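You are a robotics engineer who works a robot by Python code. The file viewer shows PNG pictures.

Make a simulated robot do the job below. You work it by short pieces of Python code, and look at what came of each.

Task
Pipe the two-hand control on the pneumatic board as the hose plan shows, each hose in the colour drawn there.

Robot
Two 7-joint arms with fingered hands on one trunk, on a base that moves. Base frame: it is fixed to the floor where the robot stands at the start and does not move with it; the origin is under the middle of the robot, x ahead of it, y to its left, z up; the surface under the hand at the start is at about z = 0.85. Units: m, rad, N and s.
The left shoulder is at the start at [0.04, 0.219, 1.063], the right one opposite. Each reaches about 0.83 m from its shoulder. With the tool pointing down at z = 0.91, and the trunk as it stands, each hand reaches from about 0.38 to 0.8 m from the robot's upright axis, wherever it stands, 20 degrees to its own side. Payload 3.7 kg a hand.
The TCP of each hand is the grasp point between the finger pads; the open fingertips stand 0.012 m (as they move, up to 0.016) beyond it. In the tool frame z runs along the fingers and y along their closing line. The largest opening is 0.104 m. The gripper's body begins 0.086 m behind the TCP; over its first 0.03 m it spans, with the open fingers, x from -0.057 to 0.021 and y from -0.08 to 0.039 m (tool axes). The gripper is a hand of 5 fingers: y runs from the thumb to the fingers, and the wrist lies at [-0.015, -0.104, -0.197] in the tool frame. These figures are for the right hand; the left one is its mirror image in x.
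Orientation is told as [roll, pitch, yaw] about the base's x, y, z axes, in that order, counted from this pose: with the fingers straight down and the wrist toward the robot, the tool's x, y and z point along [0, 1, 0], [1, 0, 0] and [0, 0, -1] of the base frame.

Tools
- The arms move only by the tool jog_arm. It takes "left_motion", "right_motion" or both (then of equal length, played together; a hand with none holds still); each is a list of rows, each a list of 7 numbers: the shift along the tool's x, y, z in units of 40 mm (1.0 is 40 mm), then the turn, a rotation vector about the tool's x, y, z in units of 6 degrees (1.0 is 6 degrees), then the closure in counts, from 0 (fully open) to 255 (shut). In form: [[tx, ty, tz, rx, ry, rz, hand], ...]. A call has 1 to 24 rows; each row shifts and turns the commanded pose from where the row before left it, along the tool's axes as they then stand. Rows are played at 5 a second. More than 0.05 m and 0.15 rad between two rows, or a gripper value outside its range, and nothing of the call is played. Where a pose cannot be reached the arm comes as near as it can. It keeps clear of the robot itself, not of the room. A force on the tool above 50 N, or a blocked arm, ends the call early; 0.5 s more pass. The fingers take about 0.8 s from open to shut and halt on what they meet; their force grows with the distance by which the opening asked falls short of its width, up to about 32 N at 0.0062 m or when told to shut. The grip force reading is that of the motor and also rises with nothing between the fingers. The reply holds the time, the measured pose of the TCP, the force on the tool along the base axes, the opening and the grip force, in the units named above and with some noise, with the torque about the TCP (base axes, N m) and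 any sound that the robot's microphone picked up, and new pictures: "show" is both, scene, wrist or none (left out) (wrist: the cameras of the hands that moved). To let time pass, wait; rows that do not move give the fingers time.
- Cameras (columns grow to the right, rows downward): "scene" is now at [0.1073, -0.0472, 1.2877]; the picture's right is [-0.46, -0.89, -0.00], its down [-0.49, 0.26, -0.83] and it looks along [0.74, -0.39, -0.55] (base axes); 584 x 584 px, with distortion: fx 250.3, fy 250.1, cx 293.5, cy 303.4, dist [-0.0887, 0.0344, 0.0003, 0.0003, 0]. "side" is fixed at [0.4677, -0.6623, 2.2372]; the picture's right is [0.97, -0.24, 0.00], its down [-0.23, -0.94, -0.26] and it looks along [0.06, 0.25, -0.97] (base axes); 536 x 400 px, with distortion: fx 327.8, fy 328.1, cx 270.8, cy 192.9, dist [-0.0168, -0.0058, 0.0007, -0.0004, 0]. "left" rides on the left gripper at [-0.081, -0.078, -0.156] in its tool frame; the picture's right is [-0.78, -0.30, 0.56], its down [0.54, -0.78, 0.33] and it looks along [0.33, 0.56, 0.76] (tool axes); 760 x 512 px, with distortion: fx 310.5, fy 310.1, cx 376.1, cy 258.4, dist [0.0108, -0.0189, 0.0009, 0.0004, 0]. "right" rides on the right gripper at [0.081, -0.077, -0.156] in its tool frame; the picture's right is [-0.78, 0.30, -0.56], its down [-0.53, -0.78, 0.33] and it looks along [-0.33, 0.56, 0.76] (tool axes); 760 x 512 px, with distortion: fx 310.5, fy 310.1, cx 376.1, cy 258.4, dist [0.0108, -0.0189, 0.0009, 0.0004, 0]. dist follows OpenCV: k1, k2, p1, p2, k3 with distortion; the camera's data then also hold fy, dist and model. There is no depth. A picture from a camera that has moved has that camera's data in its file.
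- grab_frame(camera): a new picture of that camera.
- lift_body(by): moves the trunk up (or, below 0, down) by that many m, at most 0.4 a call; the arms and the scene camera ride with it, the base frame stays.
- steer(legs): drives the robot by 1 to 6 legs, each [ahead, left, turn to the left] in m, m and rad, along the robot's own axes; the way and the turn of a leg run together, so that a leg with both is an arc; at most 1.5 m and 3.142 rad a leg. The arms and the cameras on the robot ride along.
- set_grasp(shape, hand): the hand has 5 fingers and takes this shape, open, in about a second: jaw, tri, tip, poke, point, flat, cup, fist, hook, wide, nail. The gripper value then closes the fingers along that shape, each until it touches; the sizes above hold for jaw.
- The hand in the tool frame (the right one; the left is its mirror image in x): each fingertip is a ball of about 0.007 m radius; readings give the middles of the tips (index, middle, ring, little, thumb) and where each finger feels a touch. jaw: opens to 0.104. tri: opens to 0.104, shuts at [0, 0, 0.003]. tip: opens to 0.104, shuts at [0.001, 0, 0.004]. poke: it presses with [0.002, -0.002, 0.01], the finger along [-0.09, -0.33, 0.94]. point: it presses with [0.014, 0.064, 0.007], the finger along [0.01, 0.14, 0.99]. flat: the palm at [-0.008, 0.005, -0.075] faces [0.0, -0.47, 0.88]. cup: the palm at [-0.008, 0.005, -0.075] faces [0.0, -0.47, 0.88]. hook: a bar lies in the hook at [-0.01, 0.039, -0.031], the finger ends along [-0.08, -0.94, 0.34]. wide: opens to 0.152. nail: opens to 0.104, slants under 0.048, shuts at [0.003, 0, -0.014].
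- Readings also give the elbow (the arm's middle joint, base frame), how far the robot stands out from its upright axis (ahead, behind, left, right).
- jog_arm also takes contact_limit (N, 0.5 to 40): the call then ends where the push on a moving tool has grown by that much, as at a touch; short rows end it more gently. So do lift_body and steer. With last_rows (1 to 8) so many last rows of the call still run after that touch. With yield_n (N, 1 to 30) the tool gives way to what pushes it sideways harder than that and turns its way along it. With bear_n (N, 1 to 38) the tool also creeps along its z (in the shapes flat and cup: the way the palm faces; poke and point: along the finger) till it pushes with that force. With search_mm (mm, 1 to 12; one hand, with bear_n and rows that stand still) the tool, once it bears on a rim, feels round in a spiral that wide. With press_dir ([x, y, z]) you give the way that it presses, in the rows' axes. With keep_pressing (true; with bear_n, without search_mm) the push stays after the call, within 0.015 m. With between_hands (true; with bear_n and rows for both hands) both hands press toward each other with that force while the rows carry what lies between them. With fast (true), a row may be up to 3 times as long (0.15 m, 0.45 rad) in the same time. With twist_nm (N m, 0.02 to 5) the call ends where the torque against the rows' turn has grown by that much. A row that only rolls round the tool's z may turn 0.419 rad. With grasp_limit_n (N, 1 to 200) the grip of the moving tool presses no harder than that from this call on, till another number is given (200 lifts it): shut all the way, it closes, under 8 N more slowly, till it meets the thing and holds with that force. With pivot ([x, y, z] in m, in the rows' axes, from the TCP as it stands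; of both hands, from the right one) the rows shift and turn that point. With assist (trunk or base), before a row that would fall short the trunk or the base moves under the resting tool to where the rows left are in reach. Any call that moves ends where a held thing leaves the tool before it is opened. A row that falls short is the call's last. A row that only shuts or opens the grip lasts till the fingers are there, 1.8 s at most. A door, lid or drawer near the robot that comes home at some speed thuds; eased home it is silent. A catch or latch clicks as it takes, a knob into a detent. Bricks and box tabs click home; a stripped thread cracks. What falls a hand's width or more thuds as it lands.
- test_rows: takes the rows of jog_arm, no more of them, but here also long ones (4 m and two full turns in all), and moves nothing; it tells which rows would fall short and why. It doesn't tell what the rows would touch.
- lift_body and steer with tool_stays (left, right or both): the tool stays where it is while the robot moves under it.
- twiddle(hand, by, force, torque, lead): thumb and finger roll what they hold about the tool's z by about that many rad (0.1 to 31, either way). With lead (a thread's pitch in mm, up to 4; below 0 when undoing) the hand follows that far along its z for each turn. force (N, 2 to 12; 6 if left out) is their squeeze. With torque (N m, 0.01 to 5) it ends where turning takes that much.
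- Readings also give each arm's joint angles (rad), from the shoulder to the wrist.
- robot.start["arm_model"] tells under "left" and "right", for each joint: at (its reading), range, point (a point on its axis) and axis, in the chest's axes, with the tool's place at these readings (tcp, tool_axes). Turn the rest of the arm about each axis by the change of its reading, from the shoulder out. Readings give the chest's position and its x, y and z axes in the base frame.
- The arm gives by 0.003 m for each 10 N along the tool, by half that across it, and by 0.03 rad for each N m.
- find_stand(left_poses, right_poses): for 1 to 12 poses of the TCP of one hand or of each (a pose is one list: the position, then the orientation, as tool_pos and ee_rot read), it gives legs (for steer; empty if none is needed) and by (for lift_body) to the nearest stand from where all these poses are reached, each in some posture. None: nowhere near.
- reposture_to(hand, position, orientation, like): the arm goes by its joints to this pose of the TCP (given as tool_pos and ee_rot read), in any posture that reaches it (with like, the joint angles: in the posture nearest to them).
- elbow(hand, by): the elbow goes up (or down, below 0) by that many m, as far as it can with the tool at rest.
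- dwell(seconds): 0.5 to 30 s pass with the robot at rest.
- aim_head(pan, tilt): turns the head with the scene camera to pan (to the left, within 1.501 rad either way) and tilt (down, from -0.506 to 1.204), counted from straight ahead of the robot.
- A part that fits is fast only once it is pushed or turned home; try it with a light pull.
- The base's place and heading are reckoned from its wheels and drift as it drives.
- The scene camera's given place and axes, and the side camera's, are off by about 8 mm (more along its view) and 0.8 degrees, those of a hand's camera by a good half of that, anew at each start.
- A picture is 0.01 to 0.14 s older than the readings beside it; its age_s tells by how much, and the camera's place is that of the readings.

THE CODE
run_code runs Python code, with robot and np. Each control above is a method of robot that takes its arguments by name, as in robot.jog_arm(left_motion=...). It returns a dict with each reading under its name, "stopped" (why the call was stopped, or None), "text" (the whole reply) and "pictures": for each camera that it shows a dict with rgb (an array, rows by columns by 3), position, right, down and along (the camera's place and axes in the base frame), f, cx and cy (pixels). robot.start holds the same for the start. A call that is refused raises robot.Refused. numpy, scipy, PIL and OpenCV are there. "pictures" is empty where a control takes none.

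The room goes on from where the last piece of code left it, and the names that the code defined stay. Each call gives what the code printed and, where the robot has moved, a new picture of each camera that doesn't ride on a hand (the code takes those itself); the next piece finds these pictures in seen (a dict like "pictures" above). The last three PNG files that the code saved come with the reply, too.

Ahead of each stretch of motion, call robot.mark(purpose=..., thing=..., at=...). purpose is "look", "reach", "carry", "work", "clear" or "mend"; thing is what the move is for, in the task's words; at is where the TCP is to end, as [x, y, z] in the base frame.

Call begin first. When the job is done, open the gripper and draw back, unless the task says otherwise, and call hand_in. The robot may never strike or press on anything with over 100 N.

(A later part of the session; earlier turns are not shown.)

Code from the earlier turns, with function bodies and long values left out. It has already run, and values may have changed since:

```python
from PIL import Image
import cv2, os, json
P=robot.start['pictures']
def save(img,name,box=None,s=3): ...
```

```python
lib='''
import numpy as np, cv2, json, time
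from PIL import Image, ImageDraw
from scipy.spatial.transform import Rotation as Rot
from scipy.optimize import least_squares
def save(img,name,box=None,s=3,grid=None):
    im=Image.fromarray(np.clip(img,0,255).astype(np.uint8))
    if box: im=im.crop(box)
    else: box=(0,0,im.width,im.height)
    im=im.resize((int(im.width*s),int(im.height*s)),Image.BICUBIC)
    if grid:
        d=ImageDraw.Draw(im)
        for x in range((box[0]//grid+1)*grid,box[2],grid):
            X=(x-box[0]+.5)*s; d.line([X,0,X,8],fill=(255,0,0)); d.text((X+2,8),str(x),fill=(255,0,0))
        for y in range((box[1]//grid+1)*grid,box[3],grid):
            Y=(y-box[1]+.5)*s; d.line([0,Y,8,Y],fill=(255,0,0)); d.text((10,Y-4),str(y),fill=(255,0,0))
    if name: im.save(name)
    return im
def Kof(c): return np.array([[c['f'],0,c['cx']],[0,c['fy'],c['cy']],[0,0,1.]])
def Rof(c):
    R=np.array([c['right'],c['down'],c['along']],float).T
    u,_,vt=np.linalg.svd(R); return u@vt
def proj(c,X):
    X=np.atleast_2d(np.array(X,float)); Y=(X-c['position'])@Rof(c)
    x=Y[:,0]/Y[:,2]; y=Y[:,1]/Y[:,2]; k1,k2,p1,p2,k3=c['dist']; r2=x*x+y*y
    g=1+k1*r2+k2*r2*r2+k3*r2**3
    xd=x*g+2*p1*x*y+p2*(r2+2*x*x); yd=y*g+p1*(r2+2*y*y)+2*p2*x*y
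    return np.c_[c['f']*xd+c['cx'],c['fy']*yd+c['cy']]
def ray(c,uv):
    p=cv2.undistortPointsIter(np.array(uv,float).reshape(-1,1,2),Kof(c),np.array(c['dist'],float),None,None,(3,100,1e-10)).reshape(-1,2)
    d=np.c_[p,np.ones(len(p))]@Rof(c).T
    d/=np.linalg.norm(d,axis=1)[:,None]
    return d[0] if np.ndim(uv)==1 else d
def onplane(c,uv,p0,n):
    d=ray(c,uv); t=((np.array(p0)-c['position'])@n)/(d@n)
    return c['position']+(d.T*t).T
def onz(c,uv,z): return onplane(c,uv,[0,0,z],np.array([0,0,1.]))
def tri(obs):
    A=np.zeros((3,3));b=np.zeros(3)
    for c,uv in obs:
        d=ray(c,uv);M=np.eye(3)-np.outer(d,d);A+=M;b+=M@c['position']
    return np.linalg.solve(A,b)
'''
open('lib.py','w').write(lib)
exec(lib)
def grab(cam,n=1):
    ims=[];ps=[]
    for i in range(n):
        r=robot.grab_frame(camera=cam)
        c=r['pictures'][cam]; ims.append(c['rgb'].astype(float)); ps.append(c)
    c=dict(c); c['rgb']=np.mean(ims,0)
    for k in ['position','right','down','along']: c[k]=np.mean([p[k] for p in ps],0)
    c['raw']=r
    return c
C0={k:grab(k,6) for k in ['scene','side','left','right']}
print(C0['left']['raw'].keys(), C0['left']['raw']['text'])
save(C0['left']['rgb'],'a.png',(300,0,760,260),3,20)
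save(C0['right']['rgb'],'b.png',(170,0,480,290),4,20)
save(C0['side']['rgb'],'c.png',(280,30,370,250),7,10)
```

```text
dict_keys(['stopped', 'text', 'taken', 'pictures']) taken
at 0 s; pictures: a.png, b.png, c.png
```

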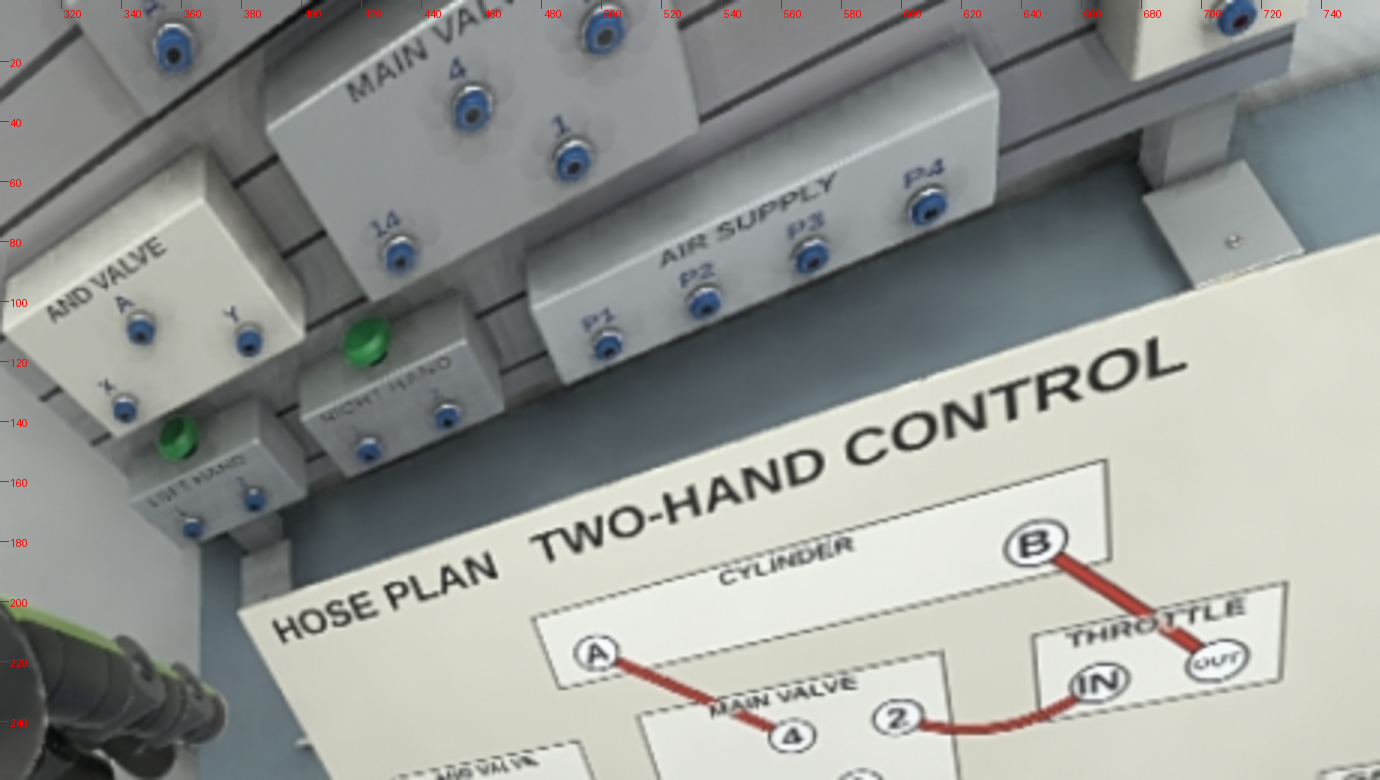

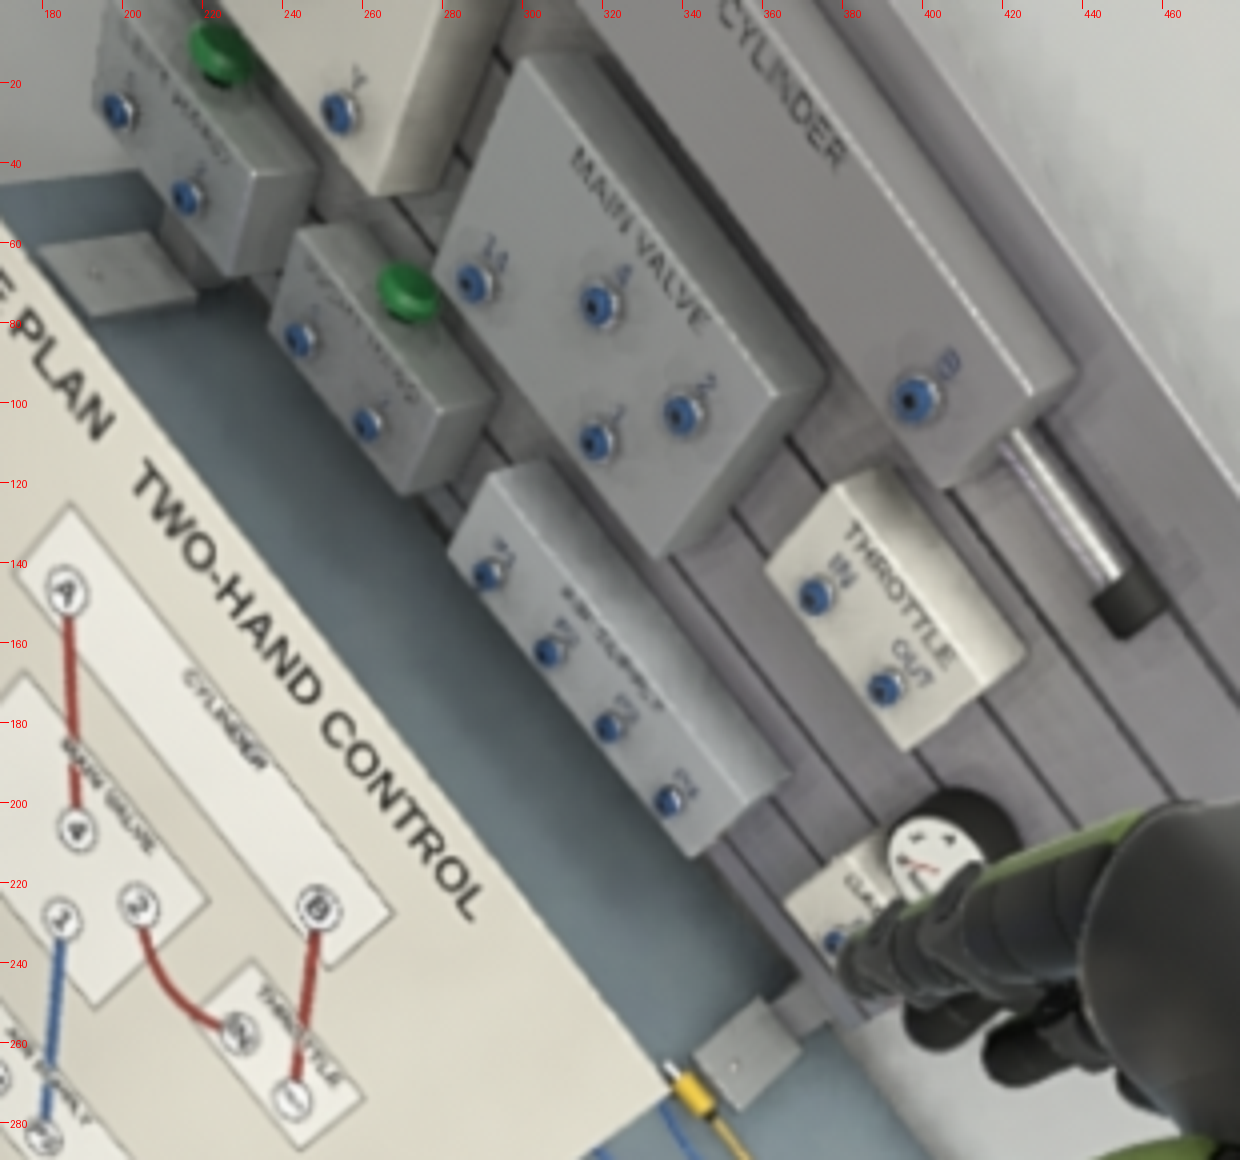

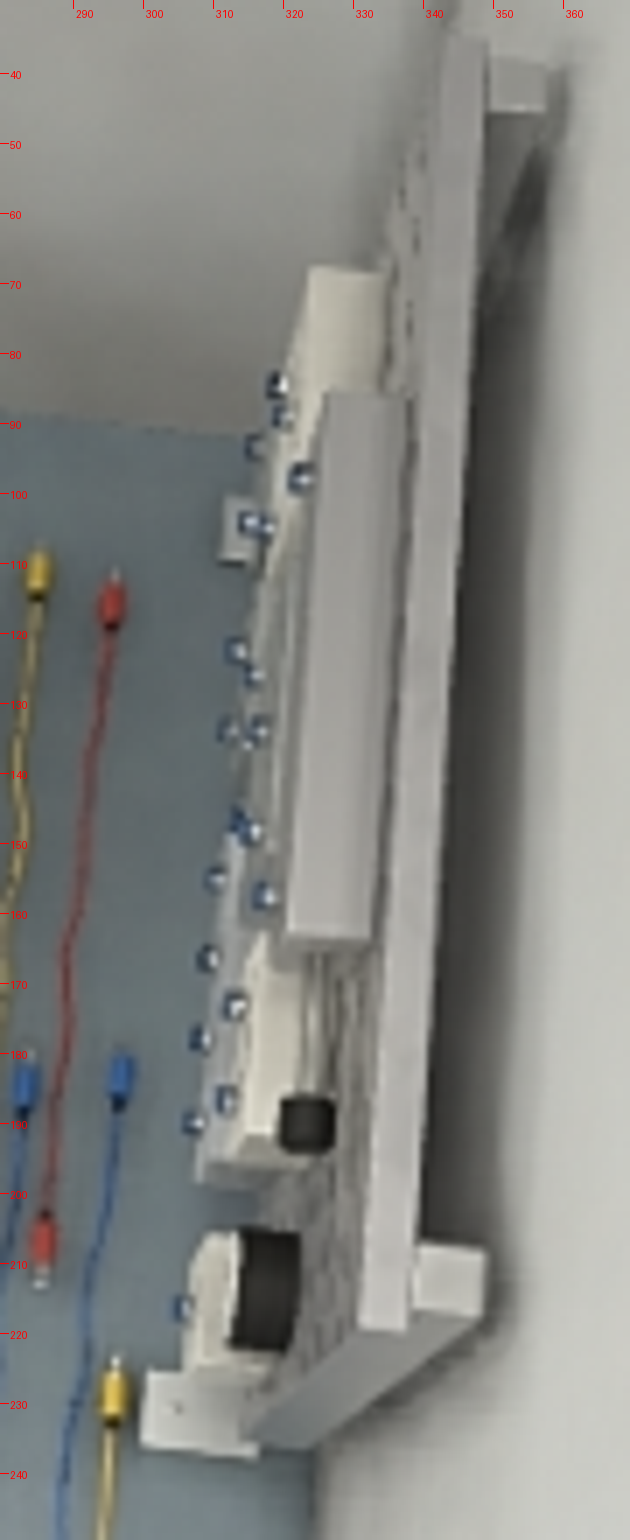

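```python
def cv(d,s,o): return {k:np.array(v,float)/s-.5+o for k,v in d.items()}
OB={}
OB['left']=cv(dict(CA=(173,54),M4=(472,115),M2=(605,37),M1=(573,167),M14=(400,261),AA=(141,334),AY=(249,346),AX=(124,413),L1=(192,531),L2=(254,502),R1=(369,455),R2=(447,419),P1=(608,349),P2=(706,306),P3=(813,260),P4=(930,210),GP=(1240,20),
   cTL=(239,609),cA=(597,653),cB=(1035,543),c4=(792,736),c2=(898,717),cIN=(1099,682),cOUT=(1217,661),screwR=(1234,241)),3,np.array([300,0]))
OB['left'].update(cv(dict(cBL=(910,676),cAA=(933,535),cX=(907,566),cY=(985,554),c1=(1173,524),cP4=(1360,593),cL1=(916,635),b2a=(1212,721)),2,np.array([0,0])))
OB['right']=cv(dict(L1=(114,112),L2=(183,198),AY=(335,116),M14=(469,284),M4=(594,306),M2=(678,416),M1=(593,443),R1=(295,339),R2=(364,425),P1=(484,575),P2=(545,653),P3=(605,729),P4=(666,803),TI=(812,598),TO=(882,690),CB=(909,401),GP=(832,943),
   cA=(67,592),cB=(319,909),c4=(76,831),c2=(139,906),cIN=(239,1034),cOUT=(291,1102),c1=(62,920),screwR=(735,1064),y3a=(692,1095)),4,np.array([170,0]))
OB['right'].update(cv(dict(cTL=(299,59),cBL=(113,342),cBR=(432,721),cTR=(673,544),cAA=(265,286),cX=(223,278),cY=(272,340),cP4=(387,598),cL1=(159,321),cP=(462,653),b2a=(226,573),b1b=(345,753),r1a=(393,836),y1a=(494,760),r2a=(620,666),b2b=(618,996),r2b=(844,990),y3b=(897,799),bTR=(1039,355)),2,np.array([0,0])))
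OB['scene']=cv(dict(CA=(395,204),CB=(857,194),M4=(613,393),M2=(723,388),M1=(680,483),M14=(518,489),AA=(238,429),AX=(172,509),AY=(344,501),TI=(905,390),TO=(999,388),L1=(175,708),bTR=(1255,71)),5,np.array([110,130]))
OB['scene'].update(cv(dict(cTL=(60,82),cTR=(1100,55),cBL=(111,813),cBR=(1110,762),cA=(423,243),cB=(785,230),c4=(583,395),c2=(674,391),cIN=(827,387),cOUT=(906,385),c1=(635,472),cAA=(269,423),cX=(200,493),cY=(346,488),cP4=(860,653),cL1=(162,685),cP=(1037,583),r2a=(1165,493)),5,np.array([140,235])))
OB['scene'].update(cv(dict(b1a=(232,1077),b1b=(901,1033),b2a=(672,1028),b2b=(1241,966),r1a=(1002,1040),y1a=(971,944),y1b=(1383,901),r2b=(1308,833),b3b=(1103,773),b4b=(1074,754),y3b=(1151,735)),2.5,np.array([0,0])))
OB['side']=cv(dict(cTL=(441,315),cTR=(375,731),cBL=(312,414),cBR=(246,766),b1a=(270,328),b1b=(193,735),b2a=(239,587),b2b=(163,1050),r1a=(167,806),r1b=(107,1245),y1a=(250,829),y1b=(183,1270),r2a=(388,864),r2b=(283,1302),y2a=(502,367),y2b=(465,731),r3a=(544,385),r3b=(505,750),b3a=(495,660),b3b=(442,1137),b4a=(549,656),b4b=(489,1128),y3a=(545,835),y3b=(508,1281)),4,np.array([160,20]))
OB['side'].update(cv(dict(screwR=(179,1407),GP=(175,1308),P4=(185,1123),P3=(192,1040),P2=(200,959),P1=(208,879),TO=(217,1102),TI=(225,1006),CB=(255,896),CA=(290,480),bTR=(358,1330)),7,np.array([280,30])))
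names=sorted({k for c in OB for k in OB[c]})
multi=[k for k in names if sum(k in OB[c] for c in OB)>=2]
X0={k:tri([(C0[c],OB[c][k]) for c in OB if k in OB[c]]) for k in multi}
def adj(c,p):
    c=dict(c); R=Rot.from_rotvec(p[3:]).as_matrix()@Rof(c)
    c['position']=c['position']+p[:3]; c['right'],c['down'],c['along']=R.T; return c
cams=list(OB)
sig={'left':(.004,.008),'right':(.004,.008),'scene':(.007,.012),'side':(.008,.012)}
def res(x):
    r=[]
    X=x[24:].reshape(-1,3)
    for i,c in enumerate(cams):
        p=x[6*i:6*i+6]; cc=adj(C0[c],p)
        ks=[j for j,k in enumerate(multi) if k in OB[c]]
        r+=list(((proj(cc,X[ks])-np.array([OB[c][multi[j]] for j in ks]))/0.4).ravel())
        r+=list(p[:3]/sig[c][0])+list(p[3:]/sig[c][1])
    zs=[X[j,2] for j,k in enumerate(multi) if k[0] in 'bry' and k[1].isdigit()]
    r+=list((np.array(zs)-np.mean(zs))/0.001)
    return np.array(r)
s=least_squares(res,np.r_[np.zeros(24),np.array([X0[k] for k in multi]).ravel()],loss='soft_l1')
print(np.round(s.x[:24].reshape(4,6),4),cams,np.sqrt(np.mean(s.fun**2)))
CA0={c:adj(C0[c],s.x[6*i:6*i+6]) for i,c in enumerate(cams)}
XB=dict(zip(multi,s.x[24:].reshape(-1,3)))
for k in multi: print(k,np.round(XB[k],4),[ (c,np.round(proj(CA0[c],XB[k])[0]-OB[c][k],1).tolist()) for c in OB if k in OB[c]])
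```

```text
[[-0.0014  0.0009 -0.0019  0.0036  0.0033 -0.0009]
 [-0.0012 -0.001  -0.0003 -0.0068 -0.004  -0.0019]
 [ 0.0029 -0.0025  0.0059 -0.007   0.0078  0.006 ]
 [ 0.0113  0.0038  0.0023 -0.0086 -0.0017 -0.0119]] ['left', 'right', 'scene', 'side'] 0.5971410555866652
AA [ 0.8314 -0.0327  1.1369] [('left', [0.2, -0.1]), ('scene', [-0.3, -0.0])]
AX [0.8477 0.0091 1.0975] [('left', [0.2, -0.1]), ('scene', [-0.3, -0.0])]
AY [ 0.8162 -0.0747  1.0965] [('left', [0.4, -0.2]), ('right', [-0.1, -0.3]), ('scene', [-0.1, 0.3])]
CA [ 0.7962 -0.1248  1.2381] [('left', [0.4, 0.0]), ('scene', [-0.5, -0.2]), ('side', [0.1, -0.2])]
CB [ 0.7181 -0.3292  1.2382] [('right', [-0.0, -0.2]), ('scene', [0.2, 0.1]), ('side', [-0.0, 0.1])]
GP [ 0.6598 -0.4727  1.0223] [('left', [-0.3, -0.0]), ('right', [0.3, 0.8]), ('side', [-0.6, -0.1])]
L1 [0.8583 0.0388 0.9839] [('left', [0.3, 0.2]), ('right', [0.1, -0.3]), ('scene', [-0.0, 0.0])]
L2 [ 0.838  -0.011   0.9862] [('left', [0.3, 0.4]), ('right', [0.3, -0.4])]
M1 [ 0.7523 -0.2395  1.0992] [('left', [-0.1, -0.3]), ('right', [-0.3, -0.0]), ('scene', [0.2, 0.3])]
M14 [ 0.7819 -0.1595  1.0996] [('left', [0.1, -0.2]), ('right', [-0.2, -0.1]), ('scene', [-0.1, 0.2])]
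M2 [ 0.7415 -0.2633  1.1477] [('left', [-0.1, -0.3]), ('right', [-0.5, 0.0]), ('scene', [0.2, 0.4])]
M4 [ 0.7627 -0.2114  1.1469] [('left', [-0.0, -0.2]), ('right', [-0.2, -0.1]), ('scene', [0.1, 0.3])]
P1 [ 0.7558 -0.2277  0.9848] [('left', [0.0, -0.1]), ('right', [-0.1, 0.1]), ('side', [0.1, -0.2])]
P2 [ 0.7374 -0.2742  0.9854] [('left', [0.0, -0.0]), ('right', [-0.0, 0.1]), ('side', [0.1, -0.2])]
P3 [ 0.7193 -0.3204  0.9857] [('left', [-0.0, -0.0]), ('right', [-0.0, 0.1]), ('side', [0.0, -0.1])]
P4 [ 0.7021 -0.367   0.9855] [('left', [-0.1, -0.2]), ('right', [-0.3, 0.3]), ('side', [0.1, -0.0])]
R1 [ 0.807  -0.0904  0.9853] [('left', [-0.1, -0.1]), ('right', [-0.1, 0.1])]
R2 [ 0.7892 -0.1397  0.9851] [('left', [0.0, 0.0]), ('right', [0.0, -0.0])]
TI [ 0.7096 -0.3511  1.1456] [('right', [-0.1, -0.1]), ('scene', [0.2, -0.0]), ('side', [0.1, 0.1])]
TO [ 0.6921 -0.3976  1.1457] [('right', [-0.1, -0.1]), ('scene', [0.3, 0.0]), ('side', [0.1, -0.1])]
b1a [0.4828 0.1686 0.8569] [('scene', [0.0, 0.0]), ('side', [0.1, -0.1])]
b1b [ 0.2963 -0.2923  0.857 ] [('right', [0.0, 0.2]), ('scene', [-0.7, -0.0]), ('side', [-0.1, 0.5])]
b2a [ 0.3806 -0.1381  0.857 ] [('left', [-0.2, 0.0]), ('right', [0.1, 0.5]), ('scene', [-0.1, -0.1]), ('side', [0.1, 0.1])]
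b2b [ 0.2018 -0.6037  0.8564] [('right', [-0.0, -0.2]), ('scene', [0.8, -0.1]), ('side', [0.0, -0.3])]
b3b [ 0.4569 -0.7561  0.8568] [('scene', [0.1, 0.0]), ('side', [0.1, -0.1])]
b4b [ 0.5042 -0.7597  0.8568] [('scene', [0.0, 0.0]), ('side', [0.0, -0.0])]
bTR [ 0.6934 -0.5426  1.2968] [('right', [-0.2, 0.4]), ('scene', [-0.1, -1.5]), ('side', [0.4, -0.2])]
c1 [ 0.4818 -0.183   0.9701] [('left', [0.0, 0.0]), ('right', [0.0, -0.2]), ('scene', [0.2, 0.1])]
c2 [ 0.4904 -0.2052  0.9982] [('left', [-0.1, -0.0]), ('right', [-0.0, 0.0]), ('scene', [0.3, -0.0])]
c4 [ 0.5046 -0.1713  0.9978] [('left', [-0.0, 0.3]), ('right', [0.2, -0.2]), ('scene', [0.2, -0.0])]
cA [ 0.5576 -0.1273  1.052 ] [('left', [-0.0, -0.1]), ('right', [-0.1, -0.1]), ('scene', [0.2, 0.1])]
cAA [ 0.55   -0.0535  0.9924] [('left', [0.0, 0.0]), ('right', [0.0, -0.0]), ('scene', [-0.0, -0.0])]
cB [ 0.5014 -0.2601  1.0529] [('left', [0.0, -0.1]), ('right', [-0.1, -0.0]), ('scene', [0.1, 0.1])]
cBL [0.5059 0.0473 0.8542] [('left', [0.1, 0.2]), ('right', [0.0, -1.0]), ('scene', [0.2, 0.1]), ('side', [0.1, 0.4])]
cBR [ 0.3451 -0.3387  0.8525] [('right', [-0.2, 0.1]), ('scene', [-0.1, -0.2]), ('side', [0.1, 0.5])]
cIN [ 0.4657 -0.2616  0.9978] [('left', [-0.0, 0.0]), ('right', [-0.0, -0.1]), ('scene', [0.1, 0.0])]
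cL1 [0.521  0.014  0.9015] [('left', [-0.1, 0.2]), ('right', [0.2, 0.3]), ('scene', [-0.3, -0.2])]
cOUT [ 0.4526 -0.2917  0.9974] [('left', [0.0, 0.1]), ('right', [0.1, -0.4]), ('scene', [0.3, 0.1])]
cP [ 0.3923 -0.3238  0.9241] [('right', [-0.0, -0.1]), ('scene', [0.1, 0.0])]
cP4 [ 0.41   -0.2499  0.9017] [('left', [-0.1, -0.1]), ('right', [-0.1, 0.1]), ('scene', [0.1, -0.0])]
cTL [ 0.6446 -0.0106  1.1119] [('left', [-0.0, 0.8]), ('right', [0.3, -0.0]), ('scene', [0.0, -0.2]), ('side', [0.1, -0.1])]
cTR [ 0.4828 -0.3944  1.1119] [('right', [0.1, 0.0]), ('scene', [-0.5, 0.0]), ('side', [-1.1, 0.4])]
cX [ 0.55   -0.0209  0.9682] [('left', [0.1, 0.2]), ('right', [0.2, -0.0]), ('scene', [-0.1, -0.1])]
cY [ 0.5265 -0.0753  0.9687] [('left', [-0.1, 0.4]), ('right', [0.2, 0.1]), ('scene', [-0.0, -0.2])]
r1a [ 0.2547 -0.3593  0.8564] [('right', [-0.1, 0.3]), ('scene', [-0.2, -0.4]), ('side', [0.0, 0.0])]
r2a [ 0.4674 -0.4768  0.8568] [('right', [0.2, 0.1]), ('scene', [-0.3, 0.1]), ('side', [-0.2, -0.0])]
r2b [ 0.2679 -0.8672  0.8569] [('right', [-0.1, -0.3]), ('scene', [0.3, 0.0]), ('side', [-0.1, 0.1])]
screwR [ 0.6685 -0.5076  0.8613] [('left', [-0.2, -0.0]), ('right', [0.2, 0.2]), ('side', [-0.8, 0.2])]
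y1a [ 0.3358 -0.4043  0.8569] [('right', [0.2, 0.4]), ('scene', [-0.5, 0.0]), ('side', [0.1, -0.2])]
y1b [ 0.1793 -0.8142  0.8567] [('scene', [-0.0, -0.1]), ('side', [-0.1, -0.0])]
y3a [ 0.6356 -0.4902  0.8568] [('right', [-0.1, -0.2]), ('side', [-0.2, 0.5])]
y3b [ 0.4862 -0.9018  0.8568] [('right', [0.4, 0.2]), ('scene', [-0.3, 0.3]), ('side', [0.0, -0.2])]
at 0 s; pictures: none, as the robot has not moved
```

```python
ports=['CA','CB','M4','M2','M1','M14','AA','AX','AY','TI','TO','L1','L2','R1','R2','P1','P2','P3','P4','GP']
Xp=np.array([XB[k] for k in ports]); m=Xp.mean(0)
u_,s_,vt=np.linalg.svd(Xp-m); print(vt,s_)
n=vt[2]*np.sign(vt[2][0]); th=np.arctan2(n[1],n[0]); print(np.degrees(th),n)
RB=Rot.from_euler('z',th).as_matrix()   # board frame: x into board, y to left, z up
OBo=np.array([m[0],m[1],0])
def toB(X): return (np.array(X)-OBo)@RB
def toW(X): return np.array(X)@RB.T+OBo
for k in ports: print(k,np.round(toB(XB[k]),4))
for k in multi:
    if k not in ports: print(k,np.round(toB(XB[k]),4))
for k in OB['side']:
    if k not in multi: XB[k]=onz(CA0['side'],OB['side'][k],0.857); print(k,np.round(toB(XB[k]),4))
print('robot',toB([0,0,0]))
for nm,uv in dict(standBL=(475,441),standBR=(420,793),tabFL=(240,255),tabFR=(55,1322),tabBR=(622,1390),foot1=(562,822),foot2=(560,866),footL=(608,325)).items():
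    print(nm,np.round(toB(onz(CA0['side'],np.array(uv)/4-.5+[160,20],0.853)),3))
print('FL',toB(onz(CA0['scene'],np.array([18,1184])/2.5-.5,0.85)))
print('BL',toB(onz(CA0['scene'],np.array([358,738])/2.5-.5,0.85)))
save(C0['right']['rgb'],'a.png',(90,260,270,440),7,10)
save(C0['left']['rgb'],'b.png',(570,335,650,385),14,10)
save(C0['side']['rgb'],'c.png',(200,80,310,240),7,10)
```

```text
[[-0.35765851 -0.93019298  0.08259184]
 [ 0.03683225  0.07432205  0.99655387]
 [ 0.93312581 -0.35946801 -0.00767919]] [0.68797463 0.38034577 0.00300385]
-21.068179270438012 [ 0.93312581 -0.35946801 -0.00767919]
CA [6.0000e-04 8.3000e-02 1.2381e+00]
CB [ 1.2000e-03 -1.3600e-01  1.2382e+00]
M4 [ 5.0000e-04 -9.9000e-03  1.1469e+00]
M2 [-7.0000e-04 -6.6000e-02  1.1477e+00]
M1 [ 8.0000e-04 -3.9900e-02  1.0992e+00]
M14 [-3.0000e-04  4.5300e-02  1.0996e+00]
AA [3.0000e-04 1.8150e-01 1.1369e+00]
AX [6.0000e-04 2.2640e-01 1.0975e+00]
AY [0.0012 0.1369 1.0965]
TI [ 0.0012 -0.1594  1.1456]
TO [ 0.0016 -0.2091  1.1457]
L1 [-3.000e-04  2.579e-01  9.839e-01]
L2 [-0.0013  0.2042  0.9862]
R1 [-0.0017  0.1189  0.9853]
R2 [-5.000e-04  6.650e-02  9.851e-01]
P1 [-1.000e-04 -2.760e-02  9.848e-01]
P2 [-6.000e-04 -7.770e-02  9.854e-01]
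P3 [-8.000e-04 -1.272e-01  9.857e-01]
P4 [-2.000e-04 -1.769e-01  9.855e-01]
GP [-0.0016 -0.2907  1.0223]
b1a [-0.3974  0.2441  0.8569]
b1b [-0.4056 -0.2531  0.857 ]
b2a [-0.3824 -0.0789  0.857 ]
b2b [-0.3818 -0.5776  0.8564]
b3b [-0.0891 -0.6282  0.8568]
b4b [-0.0436 -0.6145  0.8568]
bTR [ 0.0549 -0.3439  1.2968]
c1 [-0.2718 -0.0845  0.9701]
c2 [-0.2559 -0.102   0.9982]
c4 [-0.2548 -0.0653  0.9978]
cA [-0.2212 -0.0052  1.052 ]
cAA [-0.2547  0.0609  0.9924]
cB [-0.2258 -0.1494  1.0529]
cBL [-0.3322  0.1392  0.8542]
cBR [-0.3434 -0.2788  0.8525]
cIN [-0.2586 -0.1636  0.9978]
cL1 [-0.3061  0.1135  0.9015]
cOUT [-0.26   -0.1963  0.9974]
cP [-0.3047 -0.248   0.9241]
cP4 [-0.3148 -0.1727  0.9017]
cTL [-0.1819  0.135   1.1119]
cTR [-0.1949 -0.2813  1.1119]
cX [-0.2665  0.0914  0.9682]
cY [-0.2688  0.0321  0.9687]
r1a [-0.4204 -0.3306  0.8564]
r2a [-0.1797 -0.3638  0.8568]
r2b [-0.2255 -0.7998  0.8569]
screwR [ 0.0191 -0.3202  0.8613]
y1a [-0.3285 -0.3434  0.8569]
y1b [-0.3272 -0.7822  0.8567]
y3a [-0.0179 -0.3158  0.8568]
y3b [-0.0094 -0.7536  0.8568]
r1b [-0.405  -0.7685  0.857 ]
y2a [-0.1214  0.2258  0.857 ]
y2b [-0.1145 -0.2115  0.857 ]
r3a [-0.0704  0.2087  0.857 ]
r3b [-0.0693 -0.2272  0.857 ]
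b3a [-0.091  -0.1284  0.857 ]
b4a [-0.0326 -0.1167  0.857 ]
robot [-0.78722455 -0.08685102  0.        ]
standBL [-0.142  0.131  0.853]
standBR [-0.155 -0.284  0.853]
tabFL [-0.449  0.338  0.853]
tabFR [-0.444 -0.845  0.853]
tabBR [ 0.111 -0.84   0.853]
foot1 [-0.    -0.297  0.853]
foot2 [ 0.002 -0.344  0.853]
footL [-0.003  0.298  0.853]
FL [-0.44984711  0.34221611  0.85      ]
BL [0.09780854 0.34301786 0.85      ]
at 0 s; pictures: a.png, b.png, c.png
```

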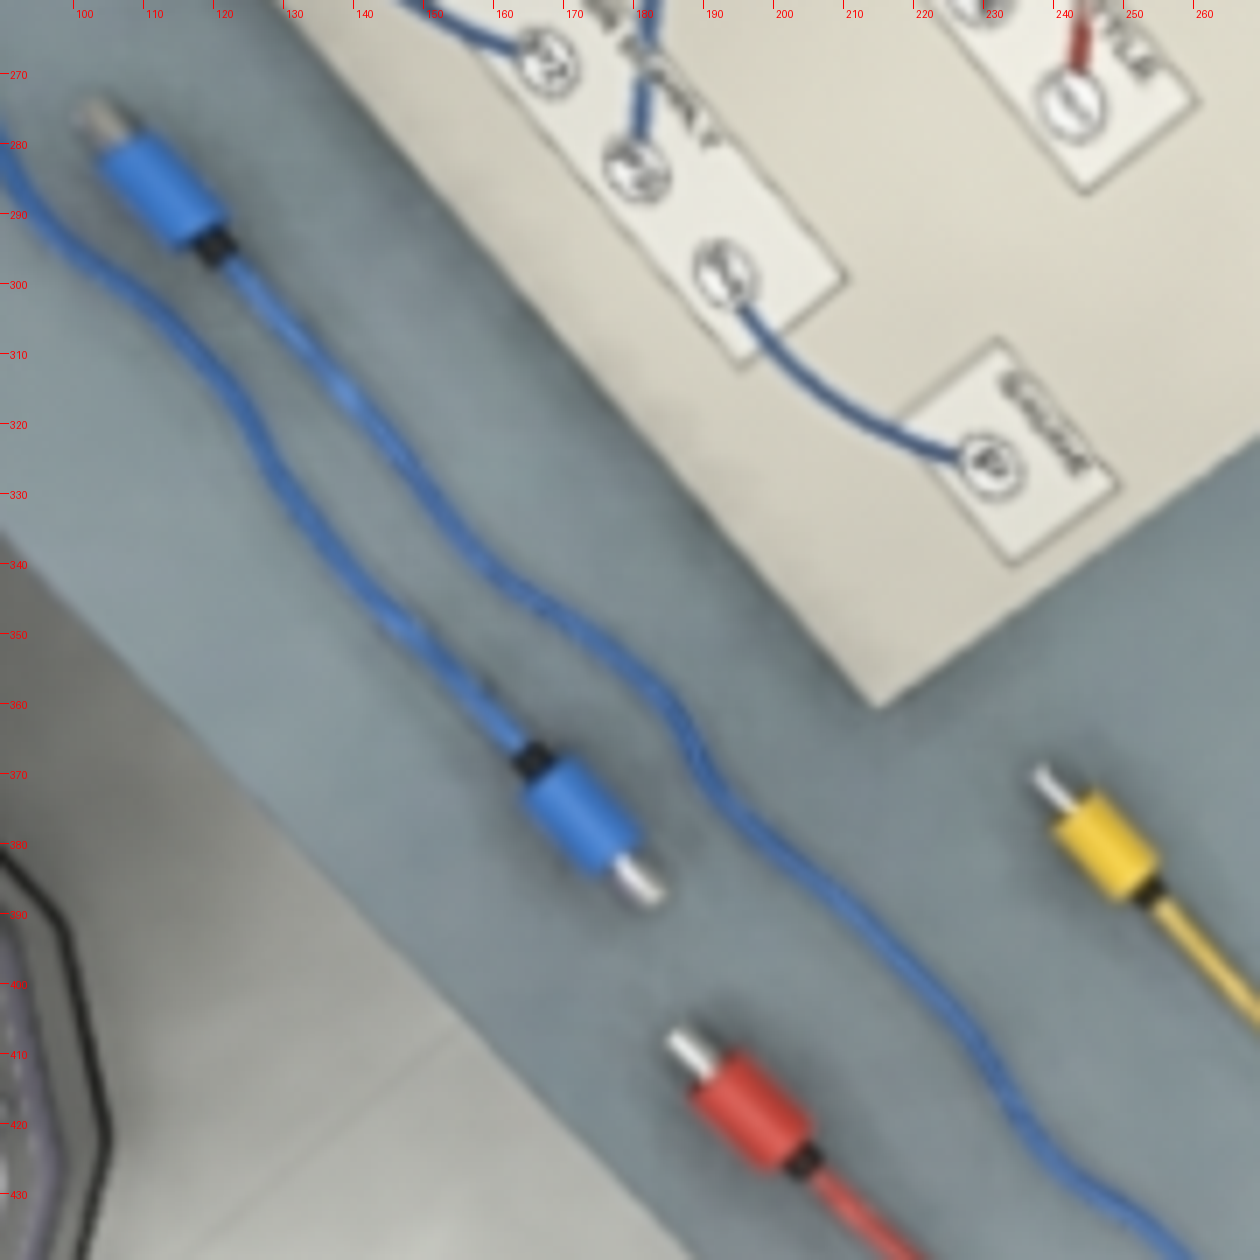

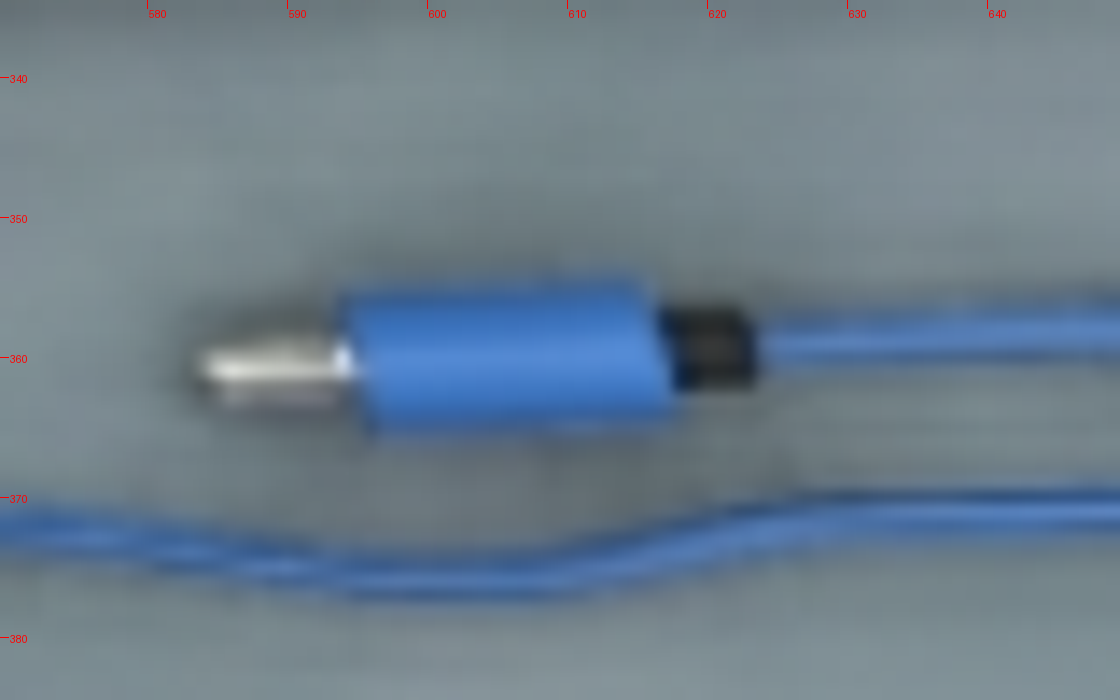

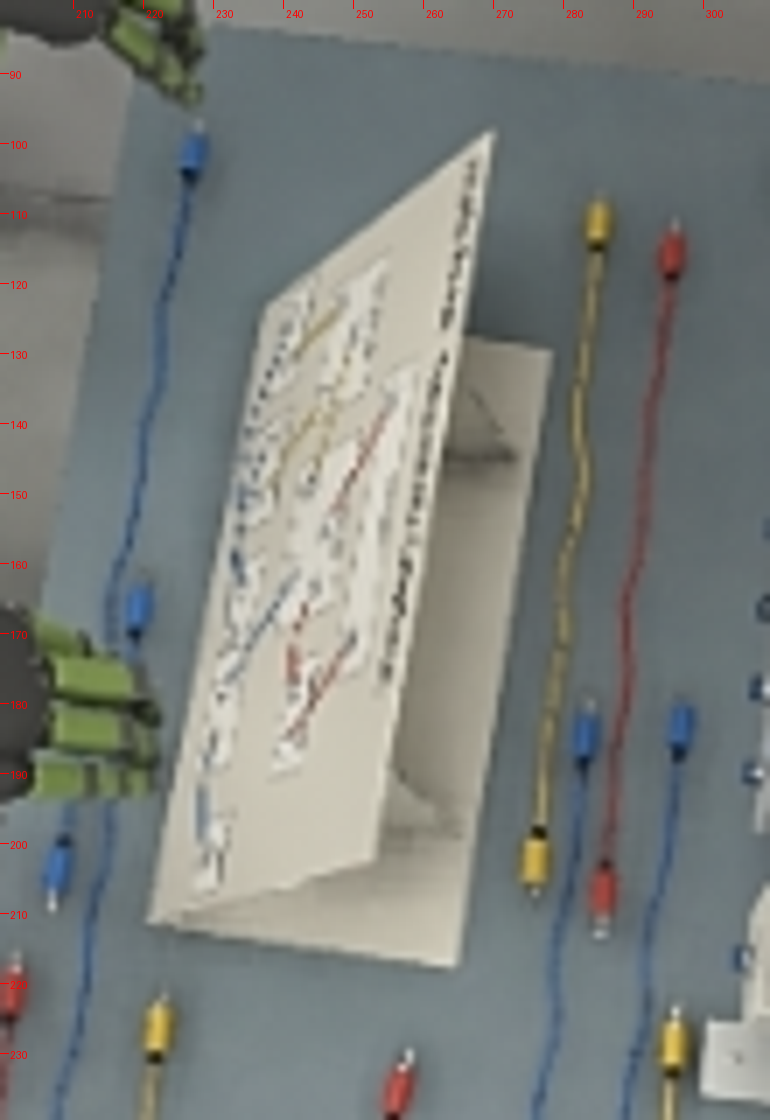

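```python
c=CA0['left']
for nm,uv in dict(tip=(198,368),sh=(358,362),rear=(666,348),boot=(757,346),top=(500,286),bot=(520,428),ntop=(290,330),nbot=(295,405)).items():
    print(nm,np.round(toB(onz(c,np.array(uv)/14-.5+[570,335],0.857)),4))
robot.mark(purpose='reach',thing='hose plug',at=[0.3415,-0.3548,1.3413])
r=robot.set_grasp(shape='tip',hand='right')
print(r['text'])
cs=grab('scene',3); cr=grab('right',3); cd=grab('side',4)
save(cs['rgb'],'a.png',(370,0,570,150),6)
save(cr['rgb'],'b.png',(280,150,760,512),3)
save(cd['rgb'],'c.png',(70,10,250,250),5)
```

```text
tip [-0.382  -0.0526  0.857 ]
sh [-0.3822 -0.0666  0.857 ]
rear [-0.3823 -0.0927  0.857 ]
boot [-0.3825 -0.1001  0.857 ]
top [-0.3755 -0.0804  0.857 ]
bot [-0.3892 -0.0789  0.857 ]
ntop [-0.3787 -0.0615  0.857 ]
nbot [-0.3861 -0.0603  0.857 ]
t: 0.9
left_tool_pos: [0.4257, -0.0307, 1.2652]
left_ee_rot: [0.001, 0.003, 0.001]
left_contact_force: [-0.3, -0.5, -0.5]
left_torque: [0.03, -0.01, -0.04]
left_grip_width: 0.1036
left_gripper_force: 0.2
left_shape: jaw
left_fingertips: [[-0.0062, 0.0573, 0.003], [0.0113, 0.0586, 0.0047], [0.0283, 0.0592, -0.0004], [0.0428, 0.0569, -0.0195], [-0.0005, -0.0589, 0.0017]]
left_joint angles: [2.33, 0.04, -1.199, 1.093, 1.497, -1.957, 1.061]
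left_elbow: [0.2632, 0.212, 1.286]
right_tool_pos: [0.3417, -0.3548, 1.3413]
right_ee_rot: [0.001, 0.001, 0.0]
right_contact_force: [0.3, 0.2, -0.4]
right_torque: [0.0, 0.01, -0.04]
right_grip_width: 0.1033
right_gripper_force: 0.1
right_shape: tip
right_fingertips: [[0.0002, 0.0575, 0.0023], [-0.0093, -0.0033, -0.0432], [-0.0255, -0.008, -0.0499], [-0.0365, -0.0086, -0.0558], [-0.0001, -0.0587, 0.0021]]
right_joint angles: [0.054, 2.485, 0.644, 1.134, -0.846, 1.721, -2.965]
right_elbow: [0.0434, -0.4011, 1.3214]
trunk travel left (down, up): [-0.3, 0.171]
robot x, y, heading: [0.0021, -0.0024, -0.002]
stands out: [0.501, 0.399, 0.287, 0.482]
chest position: [0.0, -0.0015, 1.0627]
chest axes: [[1.0, 0.0, -0.0005], [0.0, 1.0, 0.0016], [0.0005, -0.0016, 1.0]]
head pan, tilt: [-0.482, 0.583]
at 1 s; pictures: scene, side, a.png, b.png, c.png
```

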